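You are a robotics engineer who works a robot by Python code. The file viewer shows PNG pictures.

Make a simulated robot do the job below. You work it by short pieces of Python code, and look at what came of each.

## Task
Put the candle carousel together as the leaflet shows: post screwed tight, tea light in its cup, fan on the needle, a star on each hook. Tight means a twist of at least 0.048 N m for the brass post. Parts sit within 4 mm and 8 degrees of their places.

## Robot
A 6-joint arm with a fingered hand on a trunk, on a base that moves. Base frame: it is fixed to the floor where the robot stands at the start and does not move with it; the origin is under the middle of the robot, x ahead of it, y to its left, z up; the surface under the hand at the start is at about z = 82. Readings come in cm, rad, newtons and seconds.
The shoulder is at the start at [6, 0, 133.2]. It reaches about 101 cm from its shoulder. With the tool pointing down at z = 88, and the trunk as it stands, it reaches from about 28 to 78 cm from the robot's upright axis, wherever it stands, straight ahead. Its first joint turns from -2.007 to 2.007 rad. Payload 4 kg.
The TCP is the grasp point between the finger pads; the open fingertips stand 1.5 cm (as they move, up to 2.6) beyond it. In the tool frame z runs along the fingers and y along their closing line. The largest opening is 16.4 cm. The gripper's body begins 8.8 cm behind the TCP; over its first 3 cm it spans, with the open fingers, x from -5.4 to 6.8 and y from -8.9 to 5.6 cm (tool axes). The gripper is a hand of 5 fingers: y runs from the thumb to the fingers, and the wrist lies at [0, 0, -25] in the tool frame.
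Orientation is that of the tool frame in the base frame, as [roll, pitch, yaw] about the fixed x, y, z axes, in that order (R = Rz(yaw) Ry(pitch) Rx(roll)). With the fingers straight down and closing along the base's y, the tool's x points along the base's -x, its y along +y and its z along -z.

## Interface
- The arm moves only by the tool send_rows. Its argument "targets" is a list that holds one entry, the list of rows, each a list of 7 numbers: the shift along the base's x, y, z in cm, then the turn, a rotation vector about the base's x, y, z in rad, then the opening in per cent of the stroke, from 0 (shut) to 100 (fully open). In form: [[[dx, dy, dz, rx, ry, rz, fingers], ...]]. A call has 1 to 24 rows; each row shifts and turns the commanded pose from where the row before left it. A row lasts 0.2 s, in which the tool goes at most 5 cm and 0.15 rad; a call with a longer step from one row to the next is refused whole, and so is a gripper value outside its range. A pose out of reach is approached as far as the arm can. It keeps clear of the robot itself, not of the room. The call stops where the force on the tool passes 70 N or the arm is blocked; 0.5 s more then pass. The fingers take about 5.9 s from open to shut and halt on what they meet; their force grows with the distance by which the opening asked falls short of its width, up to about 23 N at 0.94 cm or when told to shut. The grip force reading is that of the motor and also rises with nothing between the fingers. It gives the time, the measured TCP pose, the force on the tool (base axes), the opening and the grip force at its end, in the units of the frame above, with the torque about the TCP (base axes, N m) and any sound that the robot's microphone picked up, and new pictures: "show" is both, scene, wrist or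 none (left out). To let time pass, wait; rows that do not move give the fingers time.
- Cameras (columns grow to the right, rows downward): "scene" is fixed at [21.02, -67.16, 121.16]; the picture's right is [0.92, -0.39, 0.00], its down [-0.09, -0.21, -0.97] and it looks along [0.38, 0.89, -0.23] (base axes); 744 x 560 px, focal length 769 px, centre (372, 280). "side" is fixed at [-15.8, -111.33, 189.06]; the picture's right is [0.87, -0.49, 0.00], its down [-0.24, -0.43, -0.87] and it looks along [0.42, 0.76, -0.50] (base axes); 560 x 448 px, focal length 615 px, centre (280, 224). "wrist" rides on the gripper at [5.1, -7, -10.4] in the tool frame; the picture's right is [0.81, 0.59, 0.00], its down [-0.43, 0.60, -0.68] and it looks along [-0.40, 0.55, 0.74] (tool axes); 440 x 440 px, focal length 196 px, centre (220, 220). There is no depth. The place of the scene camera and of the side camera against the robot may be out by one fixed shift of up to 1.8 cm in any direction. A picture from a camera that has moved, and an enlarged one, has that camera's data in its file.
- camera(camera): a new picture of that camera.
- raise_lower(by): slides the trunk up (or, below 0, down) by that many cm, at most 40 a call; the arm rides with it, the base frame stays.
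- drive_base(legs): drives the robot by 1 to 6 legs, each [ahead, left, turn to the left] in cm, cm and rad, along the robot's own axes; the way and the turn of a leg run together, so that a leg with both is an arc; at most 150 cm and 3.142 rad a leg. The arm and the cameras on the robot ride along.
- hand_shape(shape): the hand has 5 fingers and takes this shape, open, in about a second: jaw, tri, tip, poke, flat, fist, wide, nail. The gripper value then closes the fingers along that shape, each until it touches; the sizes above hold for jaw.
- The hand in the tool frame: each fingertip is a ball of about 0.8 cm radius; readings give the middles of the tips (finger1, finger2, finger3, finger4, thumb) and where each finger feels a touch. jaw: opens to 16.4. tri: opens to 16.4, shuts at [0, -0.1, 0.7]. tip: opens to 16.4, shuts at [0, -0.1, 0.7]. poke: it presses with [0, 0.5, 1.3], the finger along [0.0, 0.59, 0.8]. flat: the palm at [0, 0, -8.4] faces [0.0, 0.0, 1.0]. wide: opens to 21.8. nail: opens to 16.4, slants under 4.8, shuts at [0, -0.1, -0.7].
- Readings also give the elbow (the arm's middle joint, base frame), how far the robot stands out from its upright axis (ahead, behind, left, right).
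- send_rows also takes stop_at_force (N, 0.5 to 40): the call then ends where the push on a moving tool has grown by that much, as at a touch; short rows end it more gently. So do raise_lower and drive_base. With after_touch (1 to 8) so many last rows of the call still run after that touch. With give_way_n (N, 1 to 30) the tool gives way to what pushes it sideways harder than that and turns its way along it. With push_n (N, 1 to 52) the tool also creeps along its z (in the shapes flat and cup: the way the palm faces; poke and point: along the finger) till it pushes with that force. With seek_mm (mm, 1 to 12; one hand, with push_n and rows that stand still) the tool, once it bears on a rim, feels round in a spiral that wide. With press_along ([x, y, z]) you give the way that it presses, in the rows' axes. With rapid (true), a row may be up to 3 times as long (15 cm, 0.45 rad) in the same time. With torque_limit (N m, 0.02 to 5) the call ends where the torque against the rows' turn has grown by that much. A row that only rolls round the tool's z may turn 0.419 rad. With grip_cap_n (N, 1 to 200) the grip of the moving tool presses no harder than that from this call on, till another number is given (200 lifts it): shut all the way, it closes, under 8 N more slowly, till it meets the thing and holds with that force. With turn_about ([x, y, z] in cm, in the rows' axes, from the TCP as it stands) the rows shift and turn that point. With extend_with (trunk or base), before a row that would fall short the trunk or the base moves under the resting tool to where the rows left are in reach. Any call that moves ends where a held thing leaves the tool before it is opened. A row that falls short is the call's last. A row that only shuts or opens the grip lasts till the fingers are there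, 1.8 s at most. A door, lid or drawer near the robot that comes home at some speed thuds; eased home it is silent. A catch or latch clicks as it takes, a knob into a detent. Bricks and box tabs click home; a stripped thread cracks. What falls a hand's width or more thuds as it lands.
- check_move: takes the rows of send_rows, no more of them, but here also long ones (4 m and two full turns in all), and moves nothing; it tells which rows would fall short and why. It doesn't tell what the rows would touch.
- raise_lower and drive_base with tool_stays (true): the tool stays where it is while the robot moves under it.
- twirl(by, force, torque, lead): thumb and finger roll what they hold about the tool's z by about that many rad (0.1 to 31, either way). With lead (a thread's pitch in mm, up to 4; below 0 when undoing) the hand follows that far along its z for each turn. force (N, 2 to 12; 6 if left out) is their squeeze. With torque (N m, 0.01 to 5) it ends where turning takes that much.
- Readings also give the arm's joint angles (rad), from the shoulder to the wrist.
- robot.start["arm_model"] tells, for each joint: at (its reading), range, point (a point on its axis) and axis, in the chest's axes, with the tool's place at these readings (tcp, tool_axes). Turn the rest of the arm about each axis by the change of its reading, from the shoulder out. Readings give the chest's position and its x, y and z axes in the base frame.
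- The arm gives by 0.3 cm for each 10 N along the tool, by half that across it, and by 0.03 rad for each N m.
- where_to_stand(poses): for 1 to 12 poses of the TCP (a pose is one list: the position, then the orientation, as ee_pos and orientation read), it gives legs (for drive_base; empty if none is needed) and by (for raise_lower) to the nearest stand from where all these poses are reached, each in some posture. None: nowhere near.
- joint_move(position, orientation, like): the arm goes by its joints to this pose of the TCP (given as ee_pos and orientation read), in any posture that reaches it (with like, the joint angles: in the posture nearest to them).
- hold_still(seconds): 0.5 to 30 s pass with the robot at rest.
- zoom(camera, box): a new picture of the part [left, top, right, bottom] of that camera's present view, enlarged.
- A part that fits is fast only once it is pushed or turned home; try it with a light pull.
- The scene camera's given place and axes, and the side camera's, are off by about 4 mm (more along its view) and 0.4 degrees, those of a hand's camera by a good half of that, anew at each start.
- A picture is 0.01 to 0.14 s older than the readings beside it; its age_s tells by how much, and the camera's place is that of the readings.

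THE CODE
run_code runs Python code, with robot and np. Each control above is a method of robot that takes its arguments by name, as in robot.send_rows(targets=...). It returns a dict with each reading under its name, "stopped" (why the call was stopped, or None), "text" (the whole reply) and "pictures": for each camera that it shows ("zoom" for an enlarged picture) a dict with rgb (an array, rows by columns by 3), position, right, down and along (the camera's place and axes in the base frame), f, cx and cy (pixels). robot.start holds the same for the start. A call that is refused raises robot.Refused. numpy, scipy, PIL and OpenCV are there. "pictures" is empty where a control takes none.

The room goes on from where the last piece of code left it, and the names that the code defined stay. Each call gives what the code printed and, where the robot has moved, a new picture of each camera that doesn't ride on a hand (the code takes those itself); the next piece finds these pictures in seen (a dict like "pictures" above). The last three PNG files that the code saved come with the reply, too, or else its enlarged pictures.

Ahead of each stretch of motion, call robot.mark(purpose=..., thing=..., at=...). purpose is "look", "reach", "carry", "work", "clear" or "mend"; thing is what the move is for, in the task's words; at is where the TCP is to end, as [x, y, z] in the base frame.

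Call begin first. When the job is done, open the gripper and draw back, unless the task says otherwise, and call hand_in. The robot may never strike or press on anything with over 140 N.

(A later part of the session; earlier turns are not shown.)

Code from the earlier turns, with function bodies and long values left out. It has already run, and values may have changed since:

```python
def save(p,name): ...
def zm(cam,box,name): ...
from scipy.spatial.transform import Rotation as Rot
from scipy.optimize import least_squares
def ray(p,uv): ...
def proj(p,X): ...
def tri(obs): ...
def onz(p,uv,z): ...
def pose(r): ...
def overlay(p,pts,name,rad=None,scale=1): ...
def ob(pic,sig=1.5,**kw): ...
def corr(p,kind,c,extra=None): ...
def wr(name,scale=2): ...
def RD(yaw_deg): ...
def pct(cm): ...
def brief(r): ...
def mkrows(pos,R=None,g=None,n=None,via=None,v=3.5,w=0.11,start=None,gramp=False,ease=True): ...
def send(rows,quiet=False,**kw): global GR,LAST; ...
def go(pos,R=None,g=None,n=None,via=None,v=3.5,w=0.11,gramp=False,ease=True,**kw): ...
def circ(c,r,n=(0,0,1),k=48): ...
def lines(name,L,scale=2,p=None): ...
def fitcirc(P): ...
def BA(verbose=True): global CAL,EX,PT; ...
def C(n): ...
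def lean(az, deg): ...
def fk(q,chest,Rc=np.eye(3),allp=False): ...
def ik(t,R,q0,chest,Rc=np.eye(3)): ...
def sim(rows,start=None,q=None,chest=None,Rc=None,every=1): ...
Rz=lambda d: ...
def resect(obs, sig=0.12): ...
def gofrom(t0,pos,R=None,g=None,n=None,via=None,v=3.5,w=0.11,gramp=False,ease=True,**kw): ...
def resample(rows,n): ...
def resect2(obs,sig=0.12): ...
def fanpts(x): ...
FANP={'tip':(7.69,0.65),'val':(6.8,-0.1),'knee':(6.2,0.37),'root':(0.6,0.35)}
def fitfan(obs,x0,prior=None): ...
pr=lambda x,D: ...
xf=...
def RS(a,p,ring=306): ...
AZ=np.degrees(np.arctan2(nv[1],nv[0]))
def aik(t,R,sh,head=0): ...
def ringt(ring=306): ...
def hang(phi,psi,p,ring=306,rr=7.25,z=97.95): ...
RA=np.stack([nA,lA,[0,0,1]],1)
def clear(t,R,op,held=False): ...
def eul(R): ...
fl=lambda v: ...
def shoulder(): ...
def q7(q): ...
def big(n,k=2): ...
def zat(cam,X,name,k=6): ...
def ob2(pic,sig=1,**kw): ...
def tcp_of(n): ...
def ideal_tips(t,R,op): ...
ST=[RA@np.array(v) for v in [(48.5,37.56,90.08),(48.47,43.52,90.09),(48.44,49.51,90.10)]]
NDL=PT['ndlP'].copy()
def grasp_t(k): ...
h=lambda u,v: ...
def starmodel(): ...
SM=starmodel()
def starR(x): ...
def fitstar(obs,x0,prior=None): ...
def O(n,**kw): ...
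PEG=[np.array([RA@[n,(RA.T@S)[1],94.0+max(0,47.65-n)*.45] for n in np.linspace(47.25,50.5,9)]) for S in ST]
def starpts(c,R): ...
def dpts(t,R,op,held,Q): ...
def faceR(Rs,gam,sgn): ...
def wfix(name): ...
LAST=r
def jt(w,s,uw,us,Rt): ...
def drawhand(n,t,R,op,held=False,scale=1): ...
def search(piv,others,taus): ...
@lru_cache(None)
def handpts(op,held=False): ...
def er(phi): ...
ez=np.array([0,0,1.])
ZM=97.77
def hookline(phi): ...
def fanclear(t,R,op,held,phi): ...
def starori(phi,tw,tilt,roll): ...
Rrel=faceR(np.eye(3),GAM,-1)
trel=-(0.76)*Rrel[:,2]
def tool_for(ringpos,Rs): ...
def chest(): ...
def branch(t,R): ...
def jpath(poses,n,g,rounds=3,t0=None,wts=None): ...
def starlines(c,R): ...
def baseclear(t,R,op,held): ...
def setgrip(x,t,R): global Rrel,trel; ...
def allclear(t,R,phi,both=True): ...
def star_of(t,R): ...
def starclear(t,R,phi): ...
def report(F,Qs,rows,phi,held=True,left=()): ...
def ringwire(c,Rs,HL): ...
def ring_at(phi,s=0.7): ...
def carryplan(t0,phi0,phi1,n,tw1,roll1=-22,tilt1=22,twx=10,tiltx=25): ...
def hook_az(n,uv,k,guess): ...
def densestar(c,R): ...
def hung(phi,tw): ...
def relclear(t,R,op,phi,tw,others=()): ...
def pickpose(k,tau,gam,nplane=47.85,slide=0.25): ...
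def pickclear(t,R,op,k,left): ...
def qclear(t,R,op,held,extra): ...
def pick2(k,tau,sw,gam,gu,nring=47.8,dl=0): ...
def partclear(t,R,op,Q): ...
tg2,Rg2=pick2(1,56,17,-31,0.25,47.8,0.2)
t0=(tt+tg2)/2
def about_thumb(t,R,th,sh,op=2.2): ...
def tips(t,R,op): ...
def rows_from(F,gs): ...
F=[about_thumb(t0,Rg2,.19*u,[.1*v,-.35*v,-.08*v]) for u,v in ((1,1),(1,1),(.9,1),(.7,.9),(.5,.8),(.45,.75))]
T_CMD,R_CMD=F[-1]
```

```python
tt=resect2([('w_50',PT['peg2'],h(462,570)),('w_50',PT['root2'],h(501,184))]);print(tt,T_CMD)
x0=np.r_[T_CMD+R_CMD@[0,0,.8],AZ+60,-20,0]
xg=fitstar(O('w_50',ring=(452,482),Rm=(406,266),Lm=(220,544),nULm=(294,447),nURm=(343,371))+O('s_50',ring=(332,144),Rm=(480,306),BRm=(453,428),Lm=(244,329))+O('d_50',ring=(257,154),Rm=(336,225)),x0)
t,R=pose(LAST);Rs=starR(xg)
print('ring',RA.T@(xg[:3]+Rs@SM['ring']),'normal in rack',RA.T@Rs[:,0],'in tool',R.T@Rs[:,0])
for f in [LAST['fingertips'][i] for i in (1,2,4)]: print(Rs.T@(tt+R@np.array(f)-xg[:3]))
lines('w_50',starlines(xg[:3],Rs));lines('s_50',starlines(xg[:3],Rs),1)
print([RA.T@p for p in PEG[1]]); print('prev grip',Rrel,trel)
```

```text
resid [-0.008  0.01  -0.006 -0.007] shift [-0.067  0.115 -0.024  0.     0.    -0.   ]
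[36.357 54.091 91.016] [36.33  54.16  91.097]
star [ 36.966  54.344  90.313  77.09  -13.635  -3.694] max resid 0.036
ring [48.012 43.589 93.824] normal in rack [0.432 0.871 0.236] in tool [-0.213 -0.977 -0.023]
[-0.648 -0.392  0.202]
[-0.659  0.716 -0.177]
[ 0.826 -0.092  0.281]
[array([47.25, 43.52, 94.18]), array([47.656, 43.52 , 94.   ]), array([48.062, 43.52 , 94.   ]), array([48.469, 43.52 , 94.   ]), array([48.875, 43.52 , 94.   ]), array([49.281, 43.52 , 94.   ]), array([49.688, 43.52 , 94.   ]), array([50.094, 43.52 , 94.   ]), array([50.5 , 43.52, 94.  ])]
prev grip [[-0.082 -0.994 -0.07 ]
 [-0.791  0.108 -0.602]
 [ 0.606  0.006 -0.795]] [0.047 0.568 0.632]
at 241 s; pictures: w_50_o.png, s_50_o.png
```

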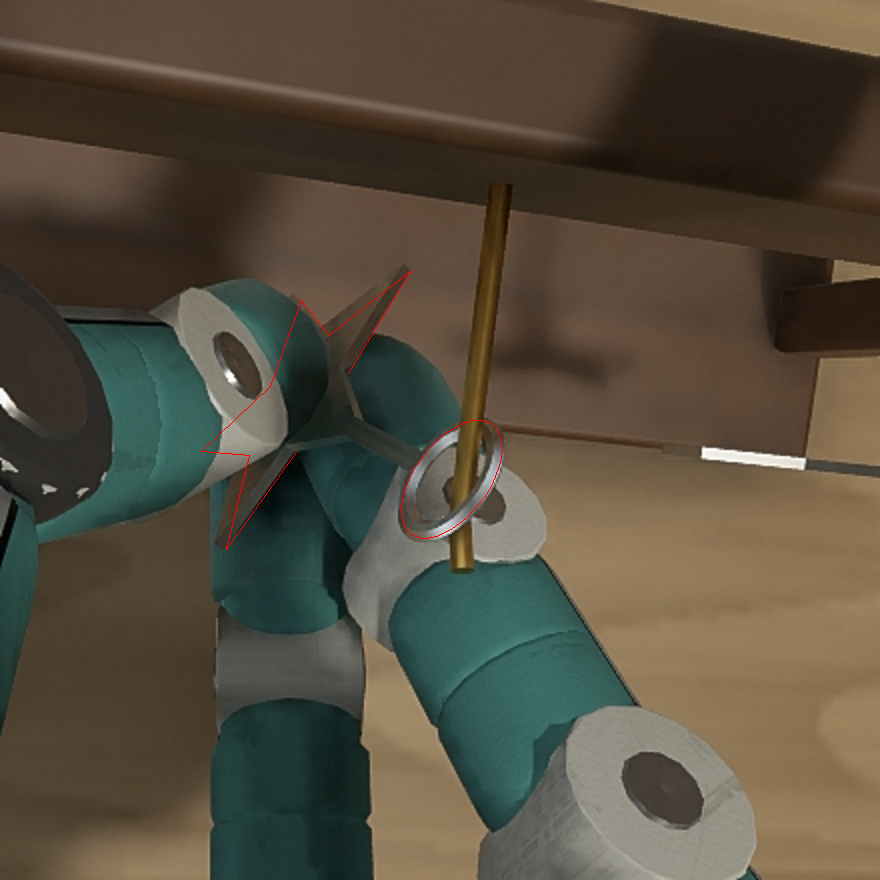

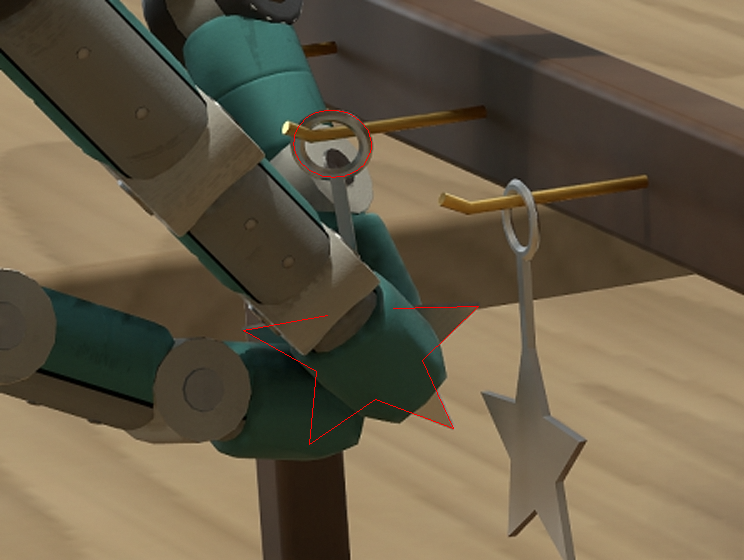

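```python
Rrel1,trel1=Rrel.copy(),trel.copy()
setgrip(xg,tt,R);print(Rrel,trel)
from scipy.optimize import minimize
rc=xg[:3]+Rs@SM['ring'];print(ringwire(rc,Rs,PEG[1]))
for n,dy in [(48.0,0),(47.9,-1),(47.7,-3),(47.45,-5.5),(47.2,-7.5),(46.9,-9),(46.5,-10)]:
    Rq=Rot.from_euler('z',dy,degrees=True).as_matrix()@Rs
    best=max((ringwire(RA@[n,l,z],Rq,PEG[1]),l,z) for l in np.arange(43.36,43.7,.02) for z in np.arange(93.8,94.4,.03))
    t,Rt=tool_for(RA@[n,best[1],best[2]],Rq)
    print(n,dy,np.round(best,2),np.round(clear(t,Rt,0,True),2),np.round(clear(t,Rt,0,False)[0],2),round(dpts(t,Rt,0,True,np.vstack(PEG)),2))
```

```text
[[-0.213 -0.977 -0.023]
 [-0.824  0.192 -0.533]
 [ 0.525 -0.095 -0.846]] [-0.207  0.486  0.807]
0.0447145637030357
48.0 0 [ 0.07 43.52 94.04] [ 1.01 17.03 14.48  4.48] 1.01 1.31
47.9 -1 [ 0.07 43.54 94.01] [ 1.08 17.22 14.66  4.45] 1.08 1.28
47.7 -3 [ 0.08 43.5  94.13] [ 1.19 17.63 15.07  4.57] 1.19 1.39
47.45 -5.5 [ 0.18 43.4  94.16] [ 1.34 18.18 15.63  4.6 ] 1.34 1.35
47.2 -7.5 [ 0.29 43.36 94.01] [ 1.23 18.31 16.1   4.45] 1.5 1.36
46.9 -9 [ 0.34 43.36 93.98] [ 0.96 18.5  16.35  4.42] 1.7 1.36
46.5 -10 [ 0.48 43.36 93.8 ] [ 0.55 18.76 16.68  4.24] 2.04 1.28
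at 241 s; pictures: none, as the robot has not moved
```

```python
print(xf,FANP)
zat('scene',NDL+[0,0,-1.5],'s_51',6.5);zat('side',NDL+[0,0,-1.5],'d_51',10)
zat('scene',hookline(189)[2],'s_51b',20)
```

```text
[56.071 71.644 97.692 -0.015 -0.009  2.262] {'tip': (7.69, 0.65), 'val': (6.8, -0.1), 'knee': (6.2, 0.37), 'root': (0.6, 0.35)}
at 241 s; pictures: s_51.png, d_51.png, s_51b.png
```

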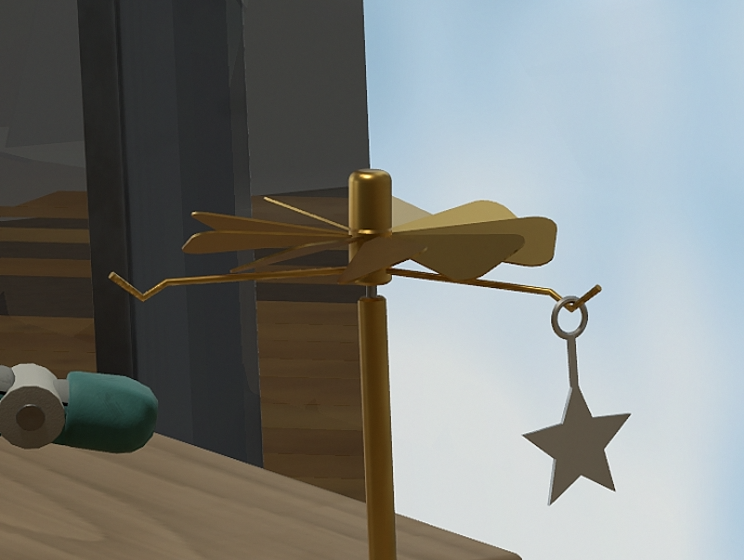

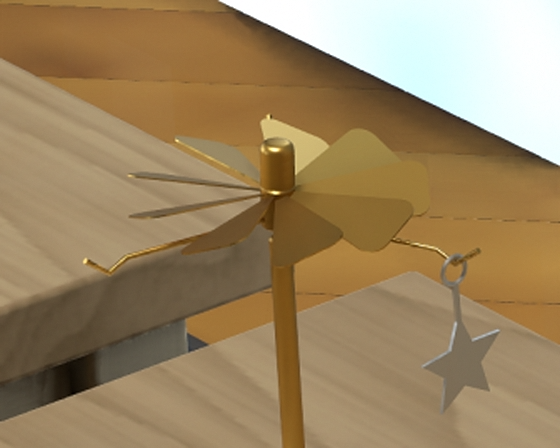

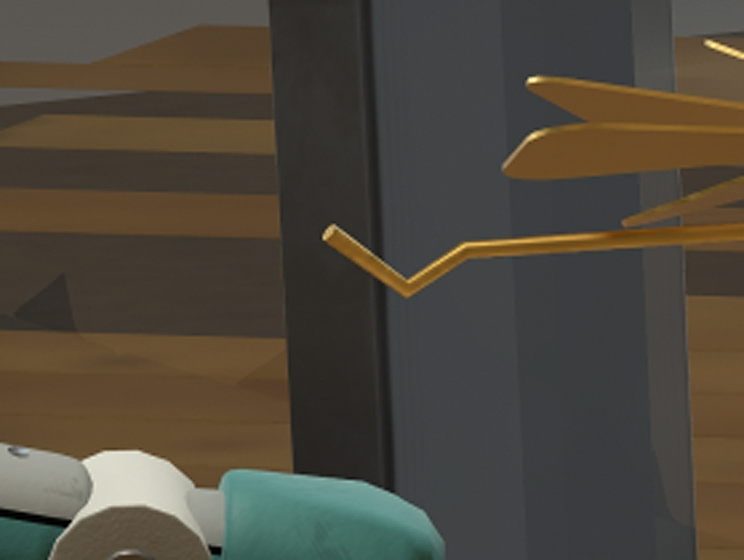

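```python
obs=[('s_51b','tip0',(328,232)),('s_51b','val0',(407,291)),('s_51b','knee0',(467,250)),('s_51','tip1',(598,288)),('s_51','val1',(571,308)),('s_51','top',(370,170)),('s_51','mouth',(372,283)),
     ('d_51','tip0',(86,261)),('d_51','val0',(110,271)),('d_51','tip1',(479,251)),('d_51','tip2',(269,116)),('d_51','top',(276,143))]
xf2=fitfan(obs,[*NDL[:2],ZM,0,0,np.radians(189)]);D=fanpts(xf2);print(D['tip0'],D['val0'],hookline(np.degrees(xf2[5]))[[0,4]])
PHI=np.degrees(xf2[5])
for tw in (15,20,25,30,35):
  for tilt in (10,18,25):
    for roll in (-15,-22,-28):
        t,Rt=tool_for(ring_at(PHI)+[0,0,.15],starori(PHI,tw,tilt,roll))
        try:q=branch(t,Rt)
        except Exception as e: q=None
        print(tw,tilt,roll,np.round(allclear(t,Rt,PHI,False),1),np.round(np.r_[fanclear(t,Rt,0,False,PHI),clear(t,Rt,0,False)[0],baseclear(t,Rt,0,False)],1),round(dpts(t,Rt,0,False,hung(PHI+120,0)),1),None if q is None else np.round(q,2))
```

```text
fan [56.035 71.655 97.724] [  0.941   2.029 189.151] resid [ 0.05  0.    0.02  0.03 -0.1  -0.01  0.01 -0.    0.01  0.09  0.02 -0.06 -0.03 -0.03  0.   -0.03 -0.02  0.1  -0.02 -0.02  0.02  0.05  0.04 -0.13]
[48.47  70.419 98.622] [49.322 70.573 97.844] [[48.47  70.404 98.42 ]
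 [49.349 70.546 97.67 ]]
15 10 -15 [-1.   2.9  1.   9.1  2.7] [-1.   2.9  1.   9.1  2.7] 8.2 [-0.31  1.1   0.    0.65  2.3  -1.51  0.15]
15 10 -22 [-0.7  3.   1.   9.   2.1] [-0.7  3.   1.   9.   1.4] 8.8 [-0.33  1.09  0.    0.74  2.17 -1.47  0.23]
15 10 -28 [-0.5  3.   1.   8.9  1.1] [-0.5  3.   1.   8.9  0.5] 9.1 [-0.35  1.08  0.    0.8   2.07 -1.46  0.3 ]
15 18 -15 [-0.7  3.   1.1  9.2  2.4] [-0.7  3.   1.1  9.2  2.5] 7.4 [-0.31  1.31  0.    0.28  2.27 -1.71 -0.08]
15 18 -22 [-0.4  3.1  1.1  8.9  1.9] [-0.4  3.1  1.1  8.9  1.2] 8.0 [-0.33  1.19  0.    0.55  2.17 -1.6   0.05]
15 18 -28 [-0.   3.1  1.1  8.7  1.1] [-0.   3.1  1.1  8.7  0.2] 8.6 [-0.35  1.16  0.    0.67  2.07 -1.56  0.13]
15 25 -15 [-0.4  2.9  1.1  9.   2.4] [-0.4  3.   1.1  9.   2.7] 6.6 None
15 25 -22 [0.  2.9 1.1 8.7 1.8] [0.  3.  1.1 8.7 1.4] 7.2 None
15 25 -28 [0.4 2.9 1.1 8.4 1.5] [0.4 3.1 1.1 8.4 0.4] 7.8 [-0.35  1.24  0.    0.52  2.05 -1.65 -0.03]
20 10 -15 [-0.8  3.4  1.1  8.9  2.7] [-0.8  3.4  1.1  8.9  3. ] 7.8 [-0.31  1.01  0.    0.81  2.28 -1.39  0.15]
20 10 -22 [-0.6  3.4  1.1  8.8  2.1] [-0.6  3.4  1.1  8.8  1.6] 8.5 [-0.33  1.    0.    0.89  2.15 -1.37  0.24]
20 10 -28 [-0.3  3.4  1.   8.5  1.3] [-0.3  3.4  1.   8.5  0.6] 9.1 [-0.34  1.    0.    0.94  2.04 -1.36  0.32]
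20 18 -15 [-0.4  3.4  1.1  8.8  2.4] [-0.4  3.4  1.1  8.8  2.8] 7.0 [-0.31  1.12  0.    0.63  2.27 -1.54 -0.01]
20 18 -22 [-0.1  3.4  1.1  8.5  1.9] [-0.1  3.5  1.1  8.5  1.4] 7.7 [-0.33  1.08  0.    0.76  2.15 -1.48  0.08]
20 18 -28 [0.2 3.5 1.1 8.2 1.2] [0.2 3.5 1.1 8.2 0.3] 8.4 [-0.35  1.06  0.    0.85  2.04 -1.45  0.16]
20 25 -15 [-0.1  2.7  1.1  8.7  2.5] [-0.1  2.8  1.1  8.7  2.9] 6.3 [-0.32  1.28  0.    0.35  2.24 -1.7  -0.19]
20 25 -22 [0.3 2.7 1.1 8.3 1.8] [0.3 2.9 1.1 8.3 1.6] 7.0 [-0.34  1.16  0.    0.62  2.13 -1.58 -0.06]
20 25 -28 [0.7 2.8 1.1 8.  1.5] [0.7 3.  1.1 8.  0.6] 7.7 [-0.35  1.12  0.    0.75  2.03 -1.53  0.02]
25 10 -15 [-0.4  3.7  1.1  8.5  2.7] [-0.4  3.7  1.1  8.5  3.2] 7.4 [-0.31  0.94  0.    0.94  2.26 -1.29  0.13]
25 10 -22 [-0.2  3.7  1.1  8.3  2.1] [-0.2  3.7  1.1  8.3  1.8] 8.3 [-0.33  0.93  0.    1.01  2.12 -1.27  0.24]
25 10 -28 [-0.   3.7  1.1  8.1  1.5] [-0.   3.7  1.1  8.1  0.7] 9.0 [-0.34  0.93  0.    1.07  2.   -1.26  0.33]
25 18 -15 [-0.1  3.2  1.1  8.3  2.5] [-0.1  3.4  1.1  8.3  3. ] 6.7 [-0.31  1.03  0.    0.8   2.25 -1.43 -0.01]
25 18 -22 [0.2 3.2 1.1 8.  1.9] [0.2 3.5 1.1 8.  1.6] 7.6 [-0.33  1.    0.    0.91  2.12 -1.37  0.09]
25 18 -28 [0.4 3.3 1.1 7.7 1.4] [0.4 3.7 1.1 7.7 0.5] 8.3 [-0.35  0.98  0.    0.99  2.01 -1.35  0.18]
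25 25 -15 [0.3 2.5 1.1 8.3 2.6] [0.3 2.6 1.1 8.3 3.1] 6.1 [-0.32  1.12  0.    0.65  2.23 -1.55 -0.14]
25 25 -22 [0.6 2.5 1.1 7.8 1.8] [0.6 2.8 1.1 7.8 1.8] 6.9 [-0.34  1.06  0.    0.81  2.11 -1.47 -0.03]
25 25 -28 [0.9 2.5 1.1 7.5 1.5] [0.9 2.9 1.1 7.5 0.8] 7.6 [-0.35  1.03  0.    0.91  2.   -1.42  0.05]
30 10 -15 [-0.3  3.6  1.1  8.   2.8] [-0.3  4.   1.1  8.   3.5] 7.2 [-0.3   0.88  0.    1.05  2.23 -1.2   0.11]
30 10 -22 [-0.1  3.7  1.1  7.8  2.1] [-0.1  4.   1.1  7.8  2. ] 8.1 [-0.32  0.87  0.    1.12  2.08 -1.17  0.24]
30 10 -28 [0.1 3.8 1.1 7.7 1.6] [0.1 3.9 1.1 7.7 0.8] 8.9 [-0.34  0.87  0.    1.17  1.95 -1.17  0.34]
30 18 -15 [0.2 2.9 1.1 7.8 2.6] [0.2 3.1 1.1 7.8 3.3] 6.5 [-0.31  0.96  0.    0.93  2.23 -1.32 -0.01]
30 18 -22 [0.5 2.9 1.1 7.5 1.9] [0.5 3.4 1.1 7.5 1.8] 7.5 [-0.33  0.93  0.    1.03  2.09 -1.27  0.1 ]
30 18 -28 [0.7 3.  1.1 7.3 1.5] [0.7 3.6 1.1 7.3 0.7] 8.3 [-0.34  0.92  0.    1.1   1.96 -1.25  0.2 ]
30 25 -15 [0.6 2.2 1.1 7.8 2.7] [0.6 2.4 1.1 7.8 3.4] 5.9 [-0.32  1.03  0.    0.82  2.21 -1.43 -0.13]
30 25 -22 [0.9 2.3 1.1 7.4 1.9] [0.9 2.6 1.1 7.4 2. ] 6.8 [-0.34  0.98  0.    0.95  2.08 -1.36 -0.02]
30 25 -28 [1.1 2.3 1.1 7.1 1.5] [1.1 2.8 1.1 7.1 0.9] 7.7 [-0.35  0.96  0.    1.04  1.96 -1.32  0.08]
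35 10 -15 [0.  3.2 1.1 7.5 2.9] [0.  3.7 1.1 7.5 3.7] 7.0 [-0.3   0.83  0.    1.14  2.21 -1.1   0.09]
35 10 -22 [0.2 3.3 1.1 7.4 2.2] [0.2 4.  1.1 7.4 2.3] 8.0 [-0.32  0.82  0.    1.22  2.04 -1.07  0.23]
35 10 -28 [0.4 3.5 1.1 7.3 1.8] [0.4 4.2 1.1 7.3 1. ] 8.9 [-0.33  0.82  0.    1.27  1.9  -1.07  0.35]
35 18 -15 [0.5 2.5 1.1 7.4 2.7] [0.5 2.9 1.1 7.4 3.5] 6.4 [-0.31  0.89  0.    1.04  2.2  -1.23 -0.03]
35 18 -22 [0.7 2.6 1.1 7.1 1.9] [0.7 3.2 1.1 7.1 2.1] 7.4 [-0.33  0.87  0.    1.14  2.05 -1.18  0.1 ]
35 18 -28 [0.9 2.7 1.1 6.9 1.5] [0.9 3.5 1.1 6.9 0.9] 8.3 [-0.34  0.86  0.    1.21  1.92 -1.16  0.21]
35 25 -15 [0.6 1.9 1.1 7.3 2.8] [0.9 2.2 1.1 7.3 3.6] 5.9 [-0.32  0.95  0.    0.95  2.18 -1.33 -0.13]
35 25 -22 [1.1 2.  1.1 6.9 1.9] [1.1 2.5 1.1 6.9 2.2] 6.9 [-0.33  0.92  0.    1.07  2.04 -1.26 -0.01]
35 25 -28 [1.3 2.  1.1 6.7 1.5] [1.3 2.8 1.1 6.7 1.1] 7.8 [-0.34  0.9   0.    1.15  1.92 -1.23  0.09]
at 241 s; pictures: none, as the robot has not moved
```

```python
way=[(47.99,43.555,93.92,0),(47.92,43.53,94.02,-1),(47.76,43.50,94.09,-2.5),(47.55,43.46,94.14,-4.5),(47.3,43.41,94.18,-6.5),(47.0,43.37,94.26,-8),(46.6,43.35,94.5,-9),(46.15,43.4,95.0,-9.5),(45.85,43.5,95.6,-10),(45.75,43.55,95.9,-10)]
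F=[(tt,R)]+[tool_for(RA@w[:3],Rot.from_euler('z',w[3],degrees=True).as_matrix()@Rs) for w in way]
for (t,Rt),w in zip(F[1:],way):
    c,Rq=star_of(t,Rt);print(w,round(ringwire(c+Rq@SM['ring'],Rq,PEG[1]),2),np.round(clear(t,Rt,0,True)[0],2),round(dpts(t,Rt,0,True,np.vstack(PEG+[starpts(ST[0],RA)])),2),round(starclear(t,Rt,PHI),2),branch(t,Rt)[3:])
```

```text
(47.99, 43.555, 93.92, 0) 0.06 1.04 1.22 0.11 [1.94  0.737 0.285 1.182]
(47.92, 43.53, 94.02, -1) 0.07 1.05 1.3 0.14 [1.943 0.707 0.275 1.228]
(47.76, 43.5, 94.09, -2.5) 0.06 1.15 1.37 0.14 [1.951 0.662 0.259 1.296]
(47.55, 43.46, 94.14, -4.5) 0.13 1.28 1.42 0.19 [1.96  0.592 0.238 1.398]
(47.3, 43.41, 94.18, -6.5) 0.16 1.45 1.33 0.12 [1.969 0.509 0.22  1.513]
(47.0, 43.37, 94.26, -8) 0.21 1.29 1.24 0.3 [1.979 0.438 0.208 1.607]
(46.6, 43.35, 94.5, -9) 0.26 1.2 1.08 0.43 [1.99  0.385 0.204 1.673]
(46.15, 43.4, 95.0, -9.5) 0.7 1.43 0.93 0.88 [2.002 0.351 0.208 1.714]
(45.85, 43.5, 95.6, -10) 1.27 1.95 0.75 1.15 [2.009 0.306 0.216 1.767]
(45.75, 43.55, 95.9, -10) 1.55 2.23 0.67 1.11 [2.01  0.298 0.221 1.775]
at 241 s; pictures: none, as the robot has not moved
```

```python
way=[(47.99,43.555,93.92,0),(47.92,43.53,94.02,-1),(47.76,43.50,94.09,-2.3),(47.55,43.46,94.14,-3.6),(47.3,43.41,94.18,-4.6),(46.95,43.37,94.26,-5),(46.45,43.33,94.5,-5),(45.7,43.3,95.0,-5),(44.9,43.3,95.8,-5),(44.4,43.3,96.6,-5),(44.25,43.3,97.0,-5)]
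F=[(tt,R)]+[tool_for(RA@w[:3],Rot.from_euler('z',w[3],degrees=True).as_matrix()@Rs) for w in way]
ok=True
for (t,Rt),w in zip(F[1:],way):
    c,Rq=star_of(t,Rt);v=[ringwire(c+Rq@SM['ring'],Rq,PEG[1]),clear(t,Rt,0,True)[0],dpts(t,Rt,0,True,np.vstack(PEG+[starpts(ST[0],RA)]))];print(w,np.round(v,2),branch(t,Rt)[3:]);ok&=v[0]>0.04 and min(v[1:])>.8
if ok:
    robot.mark(purpose='carry',thing='second star',at=fl(F[-1][0]))
    send(rows_from(F,0.));T_CMD,R_CMD=F[-1];print([l for l in LAST['text'].split('\n') if 'touch' in l])
    c,Rq=star_of(*F[-1]);wfix('w_52');zat('scene',c+[0,0,1.5],'s_52',10);zat('side',c+[0,0,1.5],'d_52',12)
```

```text
(47.99, 43.555, 93.92, 0) [0.06 1.04 1.22] [1.94  0.737 0.285 1.182]
(47.92, 43.53, 94.02, -1) [0.07 1.05 1.3 ] [1.943 0.707 0.275 1.228]
(47.76, 43.5, 94.09, -2.3) [0.06 1.16 1.36] [1.95  0.669 0.261 1.286]
(47.55, 43.46, 94.14, -3.6) [0.12 1.31 1.43] [1.958 0.628 0.247 1.347]
(47.3, 43.41, 94.18, -4.6) [0.15 1.52 1.35] [1.966 0.597 0.237 1.392]
(46.95, 43.37, 94.26, -5) [0.2  1.38 1.27] [1.977 0.591 0.234 1.402]
(46.45, 43.33, 94.5, -5) [0.34 1.27 1.15] [1.989 0.599 0.237 1.39 ]
(45.7, 43.3, 95.0, -5) [1.1  1.39 1.06] [2.008 0.602 0.245 1.381]
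(44.9, 43.3, 95.8, -5) [2.16 2.12 1.13] [2.026 0.59  0.259 1.388]
(44.4, 43.3, 96.6, -5) [3.02 2.92 1.26] [2.034 0.569 0.274 1.407]
(44.25, 43.3, 97.0, -5) [3.4  3.32 1.32] [2.036 0.556 0.281 1.419]
time_s: 243.5
ee_pos: [32.53, 53.03, 94.15]
orientation: [-2.748, -0.533, -0.714]
contact_force: [0.8, -0.5, 0.4]
wrist_torque: [0.0, -0.02, 0.01]
opening: 0.0
grip_force: 4.2
fingertips: [[10.1, -3.3, -0.02], [0.53, 0.16, 0.9], [-0.72, 0.62, 0.65], [-9.83, -3.07, 0.03], [-0.02, -1.07, 0.73]]
touch: [-, -, -, -, [0.11, -0.32, 0.74]]
joint angles: [0.279, 0.215, 0.0, 2.046, 0.569, 0.288, 1.396]
joints allow a turn about the tool's z of: [1.571, -4.363]
robot x, y, heading: [-31.8, 65.82, 0.001]
chest position: [-31.91, 65.84, 103.05]
['touch: [-, -, -, -, [0.11, -0.32, 0.74]]']
at 244 s; pictures: scene, side, w_52.png, s_52.png, d_52.png
```

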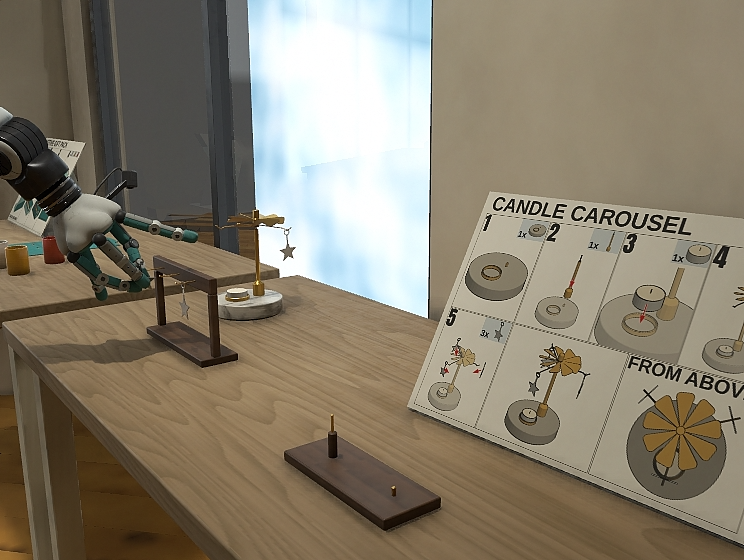

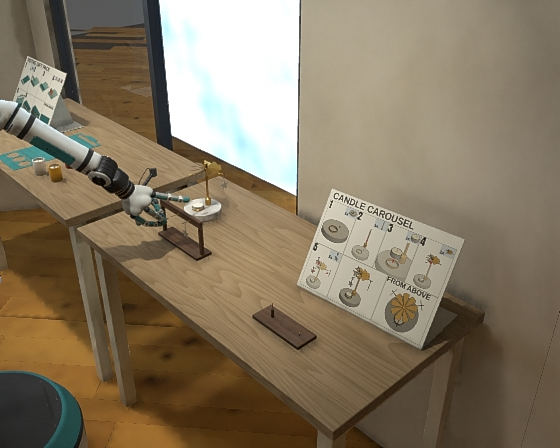

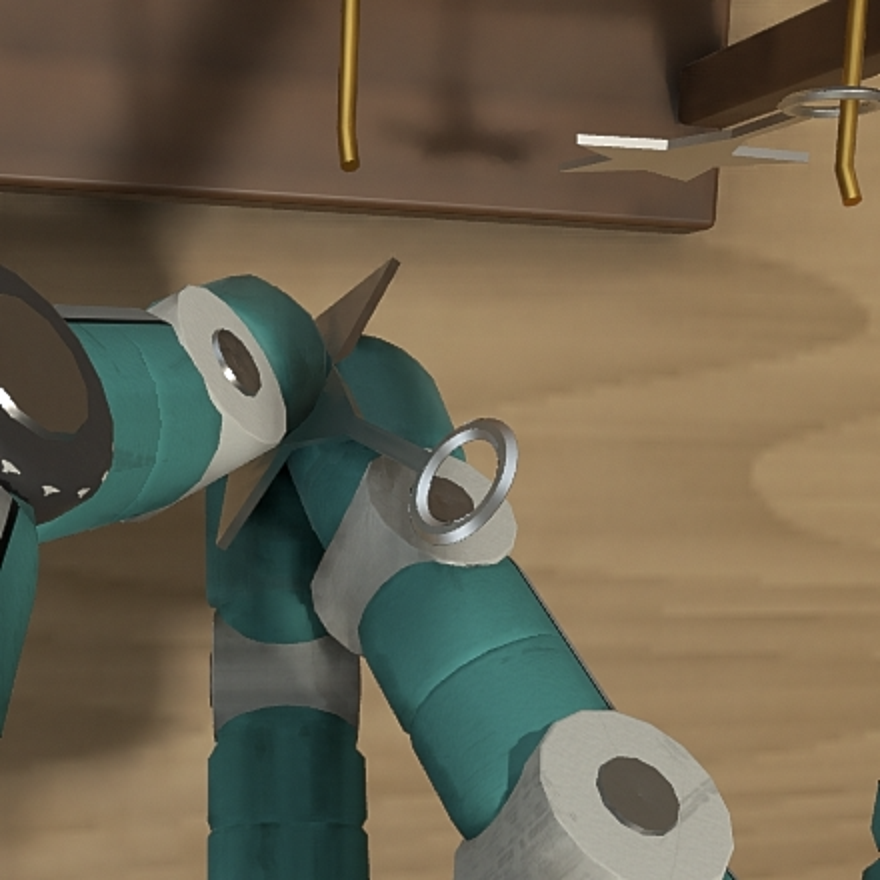

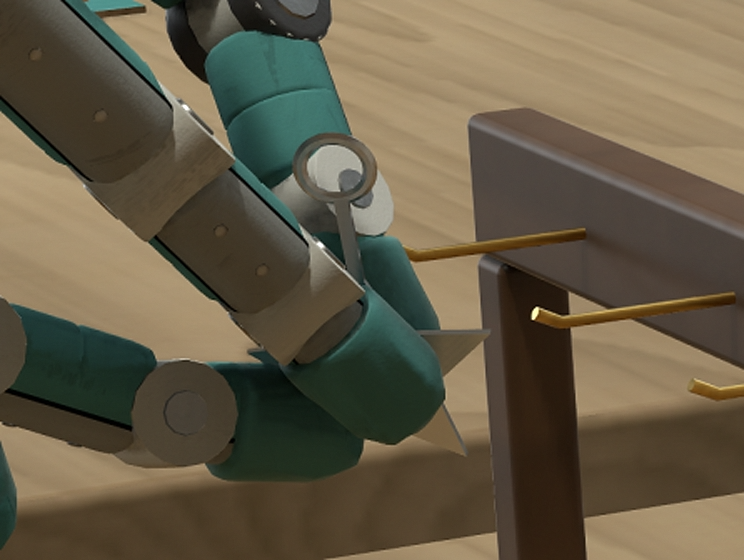

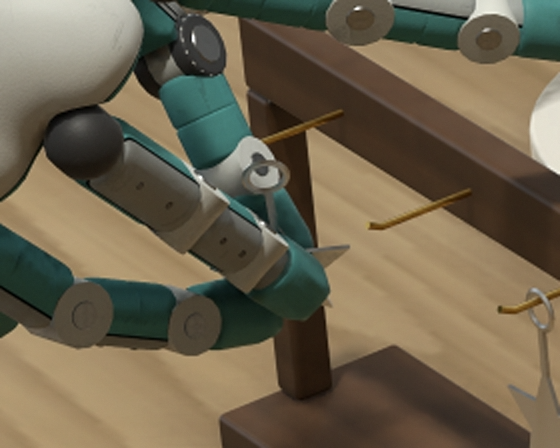

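```python
LAST=robot.hold_still(seconds=1.0);brief(LAST)
wfix('w_53');zat('scene',c+[0,0,1.5],'s_53',10);zat('side',c+[0,0,1.5],'d_53',12)
```

```text
time_s: 244.5
ee_pos: [32.55, 53.02, 94.17]
orientation: [-2.748, -0.533, -0.714]
contact_force: [-0.5, 0.5, 0.6]
mean force: [-0.07, -0.09, 0.11]
wrist_torque: [0.02, 0.03, -0.02]
opening: 0.0
grip_force: 4.4
fingertips: [[10.1, -3.3, -0.02], [0.53, 0.16, 0.9], [-0.72, 0.62, 0.65], [-9.83, -3.07, 0.03], [-0.02, -1.07, 0.73]]
touch: [-, -, -, -, [0.14, -0.45, 0.68]]
joint angles: [0.279, 0.215, 0.0, 2.046, 0.567, 0.288, 1.398]
robot x, y, heading: [-31.8, 65.82, 0.001]
chest position: [-31.91, 65.83, 103.05]
at 245 s; pictures: scene, side, w_53.png, s_53.png, d_53.png
```

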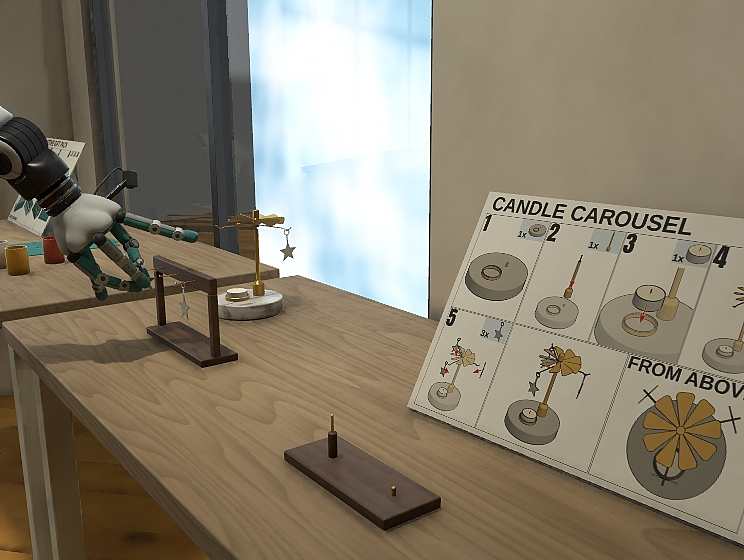

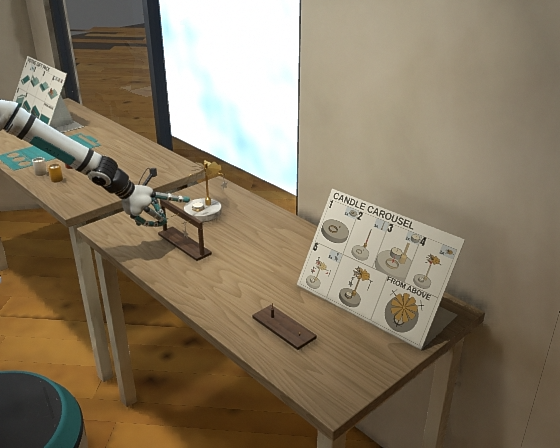

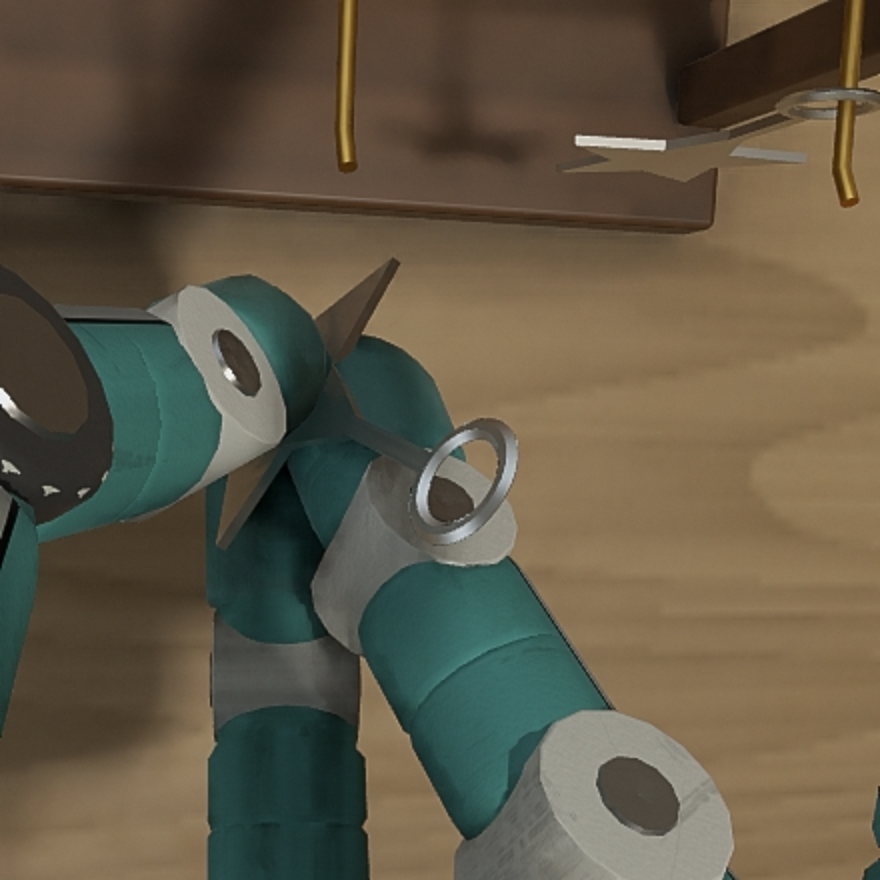

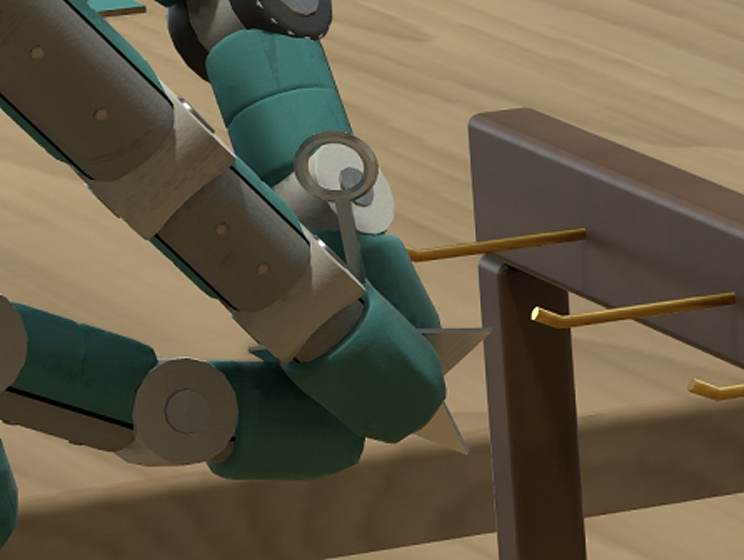

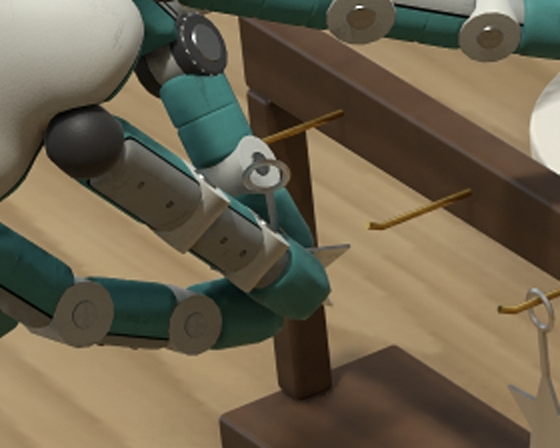

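```python
tt=resect2([('w_53',PT['peg2'],h(347,166)),('w_53',PT['peg1'],h(849,202))]);t,R=pose(LAST);print(tt,T_CMD)
xg=fitstar(O('w_53',ring=(464,481),Rm=(396,260),Lm=(221,547),nULm=(291,447),nURm=(334,364))+O('s_53',ring=(336,166),Rm=(491,328),BRm=(468,454),Lm=(249,349))+O('d_53',ring=(266,173),Rm=(350,245)),np.r_[c,72,-14,-4])
setgrip(xg,tt,R);print(Rrel,trel);Rs=starR(xg)
lines('w_53',starlines(xg[:3],Rs))
def pclear(t,R,phi):
    return np.minimum(allclear(t,R,phi,False),np.r_[fanclear(t,R,0,False,phi),clear(t,R,0,False)[0],baseclear(t,R,0,False)])
for tw in (25,30,35,40):
  for tilt in (18,24,30):
    for roll in (-20,-26):
        t,Rt=tool_for(ring_at(PHI)+[0,0,.17],starori(PHI,tw,tilt,roll))
        try:q=branch(t,Rt)
        except Exception as e: q=None
        print(tw,tilt,roll,np.round(pclear(t,Rt,PHI),1),round(ringwire(ring_at(PHI),starori(PHI,tw,tilt,roll),hookline(PHI)[:9]),2),None if q is None else np.round(q,2))
```

```text
resid [-0.006  0.006 -0.004 -0.017] shift [ 0.086  0.129 -0.03   0.    -0.     0.   ]
[32.769 52.86  94.237] [32.812 52.949 94.193]
star [ 33.42   53.194  93.539  75.13  -16.509  -3.248] max resid 0.045
[[-0.218 -0.971 -0.093]
 [-0.806  0.233 -0.544]
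 [ 0.55  -0.043 -0.834]] [-0.271  0.497  0.838]
25 18 -20 [0.1 3.1 1.1 8.4 1.5] 0.33 [-0.34  1.08  0.    0.76  2.14 -1.48  0.04]
25 18 -26 [0.4 3.2 1.1 8.1 0.3] 0.33 [-0.35  1.06  0.    0.85  2.03 -1.45  0.13]
25 24 -20 [0.5 2.5 1.1 8.2 1.7] 0.35 [-0.34  1.15  0.    0.65  2.12 -1.57 -0.07]
25 24 -26 [0.8 2.6 1.1 7.9 0.6] 0.35 [-0.35  1.11  0.    0.78  2.02 -1.51  0.02]
25 30 -20 [0.9 1.9 1.1 8.2 2. ] 0.37 [-0.34  1.23  0.    0.52  2.09 -1.65 -0.2 ]
25 30 -26 [1.2 2.  1.1 7.8 1.1] 0.37 [-0.36  1.16  0.    0.7   2.   -1.58 -0.09]
30 18 -20 [0.4 2.9 1.1 7.9 1.7] 0.31 [-0.34  1.    0.    0.91  2.11 -1.38  0.06]
30 18 -26 [0.6 3.  1.1 7.6 0.5] 0.31 [-0.35  0.98  0.    0.99  2.   -1.34  0.15]
30 24 -20 [0.8 2.3 1.1 7.8 1.8] 0.33 [-0.34  1.05  0.    0.83  2.09 -1.45 -0.04]
30 24 -26 [1.  2.4 1.1 7.4 0.8] 0.33 [-0.35  1.02  0.    0.93  1.99 -1.41  0.05]
30 30 -20 [1.  1.7 1.1 7.7 2.1] 0.35 [-0.35  1.11  0.    0.74  2.07 -1.53 -0.15]
30 30 -26 [1.4 1.8 1.1 7.3 1.3] 0.35 [-0.36  1.07  0.    0.87  1.97 -1.47 -0.05]
35 18 -20 [0.7 2.6 1.1 7.4 1.8] 0.29 [-0.33  0.93  0.    1.03  2.08 -1.28  0.06]
35 18 -26 [0.8 2.7 1.1 7.2 0.7] 0.29 [-0.34  0.92  0.    1.11  1.95 -1.25  0.17]
35 24 -20 [1.  2.  1.2 7.3 1.9] 0.31 [-0.34  0.98  0.    0.97  2.06 -1.35 -0.03]
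35 24 -26 [1.3 2.1 1.1 7.  0.9] 0.31 [-0.35  0.95  0.    1.06  1.94 -1.31  0.07]
35 30 -20 [1.  1.5 1.1 7.2 2.1] 0.33 [-0.35  1.02  0.    0.9   2.04 -1.42 -0.12]
35 30 -26 [1.6 1.6 1.1 6.9 1.4] 0.33 [-0.35  0.99  0.    1.01  1.93 -1.37 -0.02]
40 18 -20 [0.9 2.3 1.1 7.  1.9] 0.27 [-0.33  0.87  0.    1.14  2.04 -1.18  0.07]
40 18 -26 [1.  2.4 1.1 6.8 0.9] 0.27 [-0.34  0.86  0.    1.21  1.9  -1.15  0.19]
40 24 -20 [1.3 1.7 1.2 6.9 1.9] 0.29 [-0.34  0.91  0.    1.09  2.02 -1.25 -0.02]
40 24 -26 [1.4 1.9 1.1 6.6 1.1] 0.29 [-0.34  0.89  0.    1.17  1.9  -1.22  0.09]
40 30 -20 [1.  1.2 1.2 6.8 2.2] 0.31 [-0.34  0.95  0.    1.03  2.   -1.32 -0.11]
40 30 -26 [1.6 1.3 1.2 6.5 1.5] 0.31 [-0.35  0.92  0.    1.13  1.88 -1.27  0.  ]
at 245 s; pictures: w_53_o.png
```

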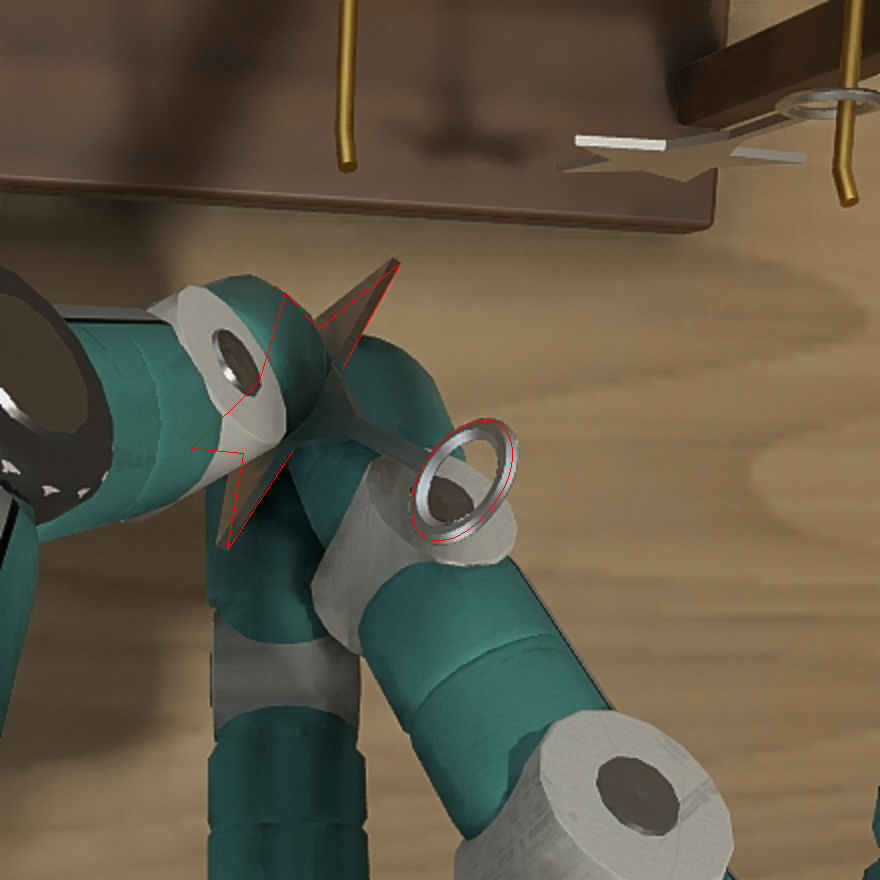

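```python
TW,TI,RO=37,25,-23.5
Rh=starori(PHI,TW,TI,RO);tip=D['tip0'];dw=D['val0']-D['tip0'];dw/=np.linalg.norm(dw)
dap=-er(PHI)*np.cos(.35)-ez*np.sin(.35)
pre=tool_for(tip-1.3*dap,Rh)
v3=tool_for(tip-6*dap+RA@[0,1.0,0],starori(PHI,TW+3,TI-6,RO+3))
v2=tool_for(RA@[47,57,103.],Rot.from_euler('ZYX',[58,4,-13],degrees=True).as_matrix())
v1=tool_for(RA@[42.5,46,100.],Rot.from_euler('ZYX',[72,-12,-5],degrees=True).as_matrix())
rows,F,Qs=jpath([v1,v2,v3,pre],20,0.,t0=tt)
report(F,Qs,rows,PHI,True,(0,))
print([np.round(pclear(*f,PHI).min(),1) for f in F])
```

```text
[32.98  52.982 94.455] [0.576 0.285 1.392] fan 19.8 rack 3.6 base 7.6 pegs 1.1 star 0.9 0.3 0.012
[33.587 53.275 95.114] [0.672 0.264 1.297] fan 19.3 rack 3.7 base 8.1 pegs 0.8 star 0.7 0.9 0.035
[34.541 53.548 96.276] [0.843 0.227 1.13 ] fan 18.7 rack 2.8 base 9.0 pegs 0.8 star 0.5 1.5 0.059
[35.682 53.408 98.008] [1.123 0.166 0.857] fan 18.4 rack 2.7 base 10.3 pegs 1.9 star 1.5 2.1 0.084
[36.242 52.184 99.93 ] [1.595 0.063 0.395] fan 18.0 rack 3.1 base 11.5 pegs -0.1 star 3.2 2.3 0.109
[34.746 51.284 99.882] [ 2.181 -0.08  -0.173] fan 19.6 rack 4.5 base 11.2 pegs 1.3 star 3.7 1.7 0.11
[33.012 52.786 98.526] [ 2.519 -0.192 -0.489] fan 19.7 rack 5.1 base 10.2 pegs 3.5 star 2.6 2.7 0.101
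[31.764 55.219 97.316] [ 2.688 -0.283 -0.634] fan 18.9 rack 5.2 base 9.4 pegs 3.8 star 2.9 3.0 0.09
[30.746 58.032 96.322] [ 2.745 -0.377 -0.659] fan 17.5 rack 5.3 base 8.8 pegs 2.5 star 2.2 3.2 0.082
[29.913 60.965 95.691] [ 2.667 -0.493 -0.532] fan 15.4 rack 4.1 base 8.3 pegs 3.5 star 2.9 3.1 0.08
[30.361 62.845 96.372] [ 2.441 -0.618 -0.249] fan 14.0 rack 4.5 base 8.3 pegs 4.2 star 4.0 2.0 0.117
[31.807 64.131 97.598] [ 2.275 -0.724 -0.049] fan 12.7 rack 3.4 base 8.8 pegs 4.7 star 3.2 2.3 0.115
[33.756 65.326 98.846] [ 2.155 -0.821  0.087] fan 11.6 rack 2.8 base 9.3 pegs 5.9 star 1.9 2.6 0.106
[36.142 66.547 99.738] [ 2.072 -0.919  0.169] fan 10.3 rack 3.2 base 9.6 pegs 7.1 star 2.7 2.8 0.097
[38.919 67.597 99.509] [ 2.037 -1.024  0.175] fan 7.5 rack 3.3 base 9.0 pegs 7.6 star 3.1 3.0 0.089
[41.633 68.558 98.684] [ 2.014 -1.129  0.154] fan 4.6 rack 4.3 base 7.8 pegs 8.7 star 5.0 3.0 0.09
[43.828 69.038 97.866] [ 1.995 -1.207  0.122] fan 2.5 rack 5.1 base 6.1 pegs 9.7 star 3.6 2.4 0.071
[45.482 68.97  97.253] [ 1.98  -1.254  0.086] fan 1.2 rack 5.6 base 4.4 pegs 10.2 star 2.5 1.8 0.048
[46.45  68.816 96.842] [ 1.972 -1.28   0.061] fan 0.8 rack 5.8 base 3.4 pegs 10.4 star 1.5 1.1 0.029
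[46.76  68.757 96.69 ] [ 1.969 -1.289  0.053] fan 0.7 rack 5.9 base 3.1 pegs 10.5 star 1.2 0.4 0.01
[np.float64(3.3), np.float64(3.6), np.float64(3.7), np.float64(2.8), np.float64(2.7), np.float64(3.1), np.float64(4.5), np.float64(5.1), np.float64(5.2), np.float64(5.3), np.float64(4.1), np.float64(4.5), np.float64(3.4), np.float64(2.8), np.float64(3.2), np.float64(3.3), np.float64(4.3), np.float64(2.5), np.float64(1.2), np.float64(0.8), np.float64(0.7)]
at 245 s; pictures: none, as the robot has not moved
```

```python
def wpath(via,end,n,g,t0,prof=lambda u:u,ease=.22):
    R0=pose(LAST)[1];q0=np.array(ik(t0,R0,LAST['joint angles'],*chest())[0]);q1=np.array(branch(*end))
    P=np.array([t0]+list(via)+[end[0]],float)
    for _ in range(4 if len(P)>2 else 0):
        Q=[P[0]]
        for i in range(len(P)-1):
            if i>0: Q.append(.75*P[i]+.25*P[i+1])
            if i<len(P)-2: Q.append(.25*P[i]+.75*P[i+1])
        P=np.array(Q+[P[-1]])
    s=np.r_[0,np.cumsum(np.linalg.norm(np.diff(P,axis=0),axis=1))]
    k=(np.arange(n)+.5)/n;wv=np.minimum(1,np.minimum(k,1-k)/ease);u=np.cumsum(wv)/wv.sum()
    F=[(t0,R0)];Qs=[q0];q=q0
    for x in u:
        p=np.array([np.interp(x*s[-1],s,P[:,i]) for i in range(3)]);w=q0[4:]+(q1[4:]-q0[4:])*prof(x)
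        a=least_squares(lambda a:fk(q7([*a,*w]),*chest())[0]-p,q[[0,1,3]]).x;q=np.array(q7([*a,*w]));Qs.append(q);F.append(fk(q,*chest()))
    F[-1]=end
    return rows_from(F,g),F,np.array(Qs)
def bladeparts(t,R,op,held):
    H=handpts(op,held);X=H[:,:3]@R.T+t;rr=np.linalg.norm(X[:,:2]-NDL[:2],axis=1)
    d=np.hypot(np.maximum(rr-5.3,0),np.maximum(np.abs(X[:,2]-(ZM+1.3))-0.7,0))-H[:,3]
    return {nm:(round(d[a:b].min(),1),round(rr[a+d[a:b].argmin()],1),round(X[a+d[a:b].argmin(),2],1)) for nm,a,b in [('f2',0,18),('th',36,54),('f1',54,72),('rest',90,None)]}
for ti,ro in [(25,-23.5),(21,-23.5),(25,-26),(30,-26)]:
    Rh=starori(PHI,TW,ti,ro)
    for p in (tip-1.3*dap,tip,tip+.7*dw): print(ti,ro,{k:tuple(map(float,v)) for k,v in bladeparts(*tool_for(p,Rh),0,True).items()})
```

```text
25 -23.5 {'f2': (4.2, 10.1, 97.0), 'th': (1.7, 7.7, 97.2), 'f1': (2.5, 4.7, 103.2), 'rest': (4.5, 10.0, 104.1)}
25 -23.5 {'f2': (3.2, 9.1, 96.9), 'th': (1.1, 6.7, 96.7), 'f1': (2.1, 4.0, 102.7), 'rest': (3.7, 9.3, 101.2)}
25 -23.5 {'f2': (2.9, 8.7, 96.8), 'th': (1.3, 6.3, 96.2), 'f1': (1.6, 3.7, 102.2), 'rest': (3.2, 9.0, 100.7)}
21 -23.5 {'f2': (4.1, 10.0, 96.8), 'th': (1.5, 7.7, 97.5), 'f1': (2.7, 5.0, 103.3), 'rest': (4.8, 10.2, 102.1)}
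21 -23.5 {'f2': (3.2, 9.0, 96.7), 'th': (0.9, 6.6, 97.0), 'f1': (2.3, 4.2, 102.9), 'rest': (3.8, 9.3, 101.6)}
21 -23.5 {'f2': (2.9, 8.7, 96.6), 'th': (1.1, 6.2, 96.5), 'f1': (1.8, 4.0, 102.4), 'rest': (3.4, 9.0, 101.1)}
25 -26 {'f2': (4.1, 10.0, 97.0), 'th': (1.7, 7.6, 97.0), 'f1': (2.8, 4.5, 103.4), 'rest': (4.6, 10.3, 103.9)}
25 -26 {'f2': (3.1, 8.9, 96.6), 'th': (1.2, 6.7, 96.6), 'f1': (2.3, 3.8, 103.0), 'rest': (3.8, 9.5, 101.0)}
25 -26 {'f2': (2.9, 8.7, 96.8), 'th': (1.4, 6.3, 96.2), 'f1': (1.9, 3.5, 102.5), 'rest': (3.4, 9.2, 100.5)}
30 -26 {'f2': (4.2, 10.2, 97.2), 'th': (2.0, 7.7, 96.7), 'f1': (2.5, 4.2, 103.2), 'rest': (4.2, 10.4, 103.0)}
30 -26 {'f2': (3.2, 9.2, 97.1), 'th': (1.5, 6.6, 96.3), 'f1': (2.1, 3.4, 102.7), 'rest': (3.7, 10.1, 102.6)}
30 -26 {'f2': (2.9, 8.8, 97.0), 'th': (1.7, 6.3, 95.8), 'f1': (1.6, 3.2, 102.2), 'rest': (3.2, 8.9, 101.2)}
at 245 s; pictures: none, as the robot has not moved
```

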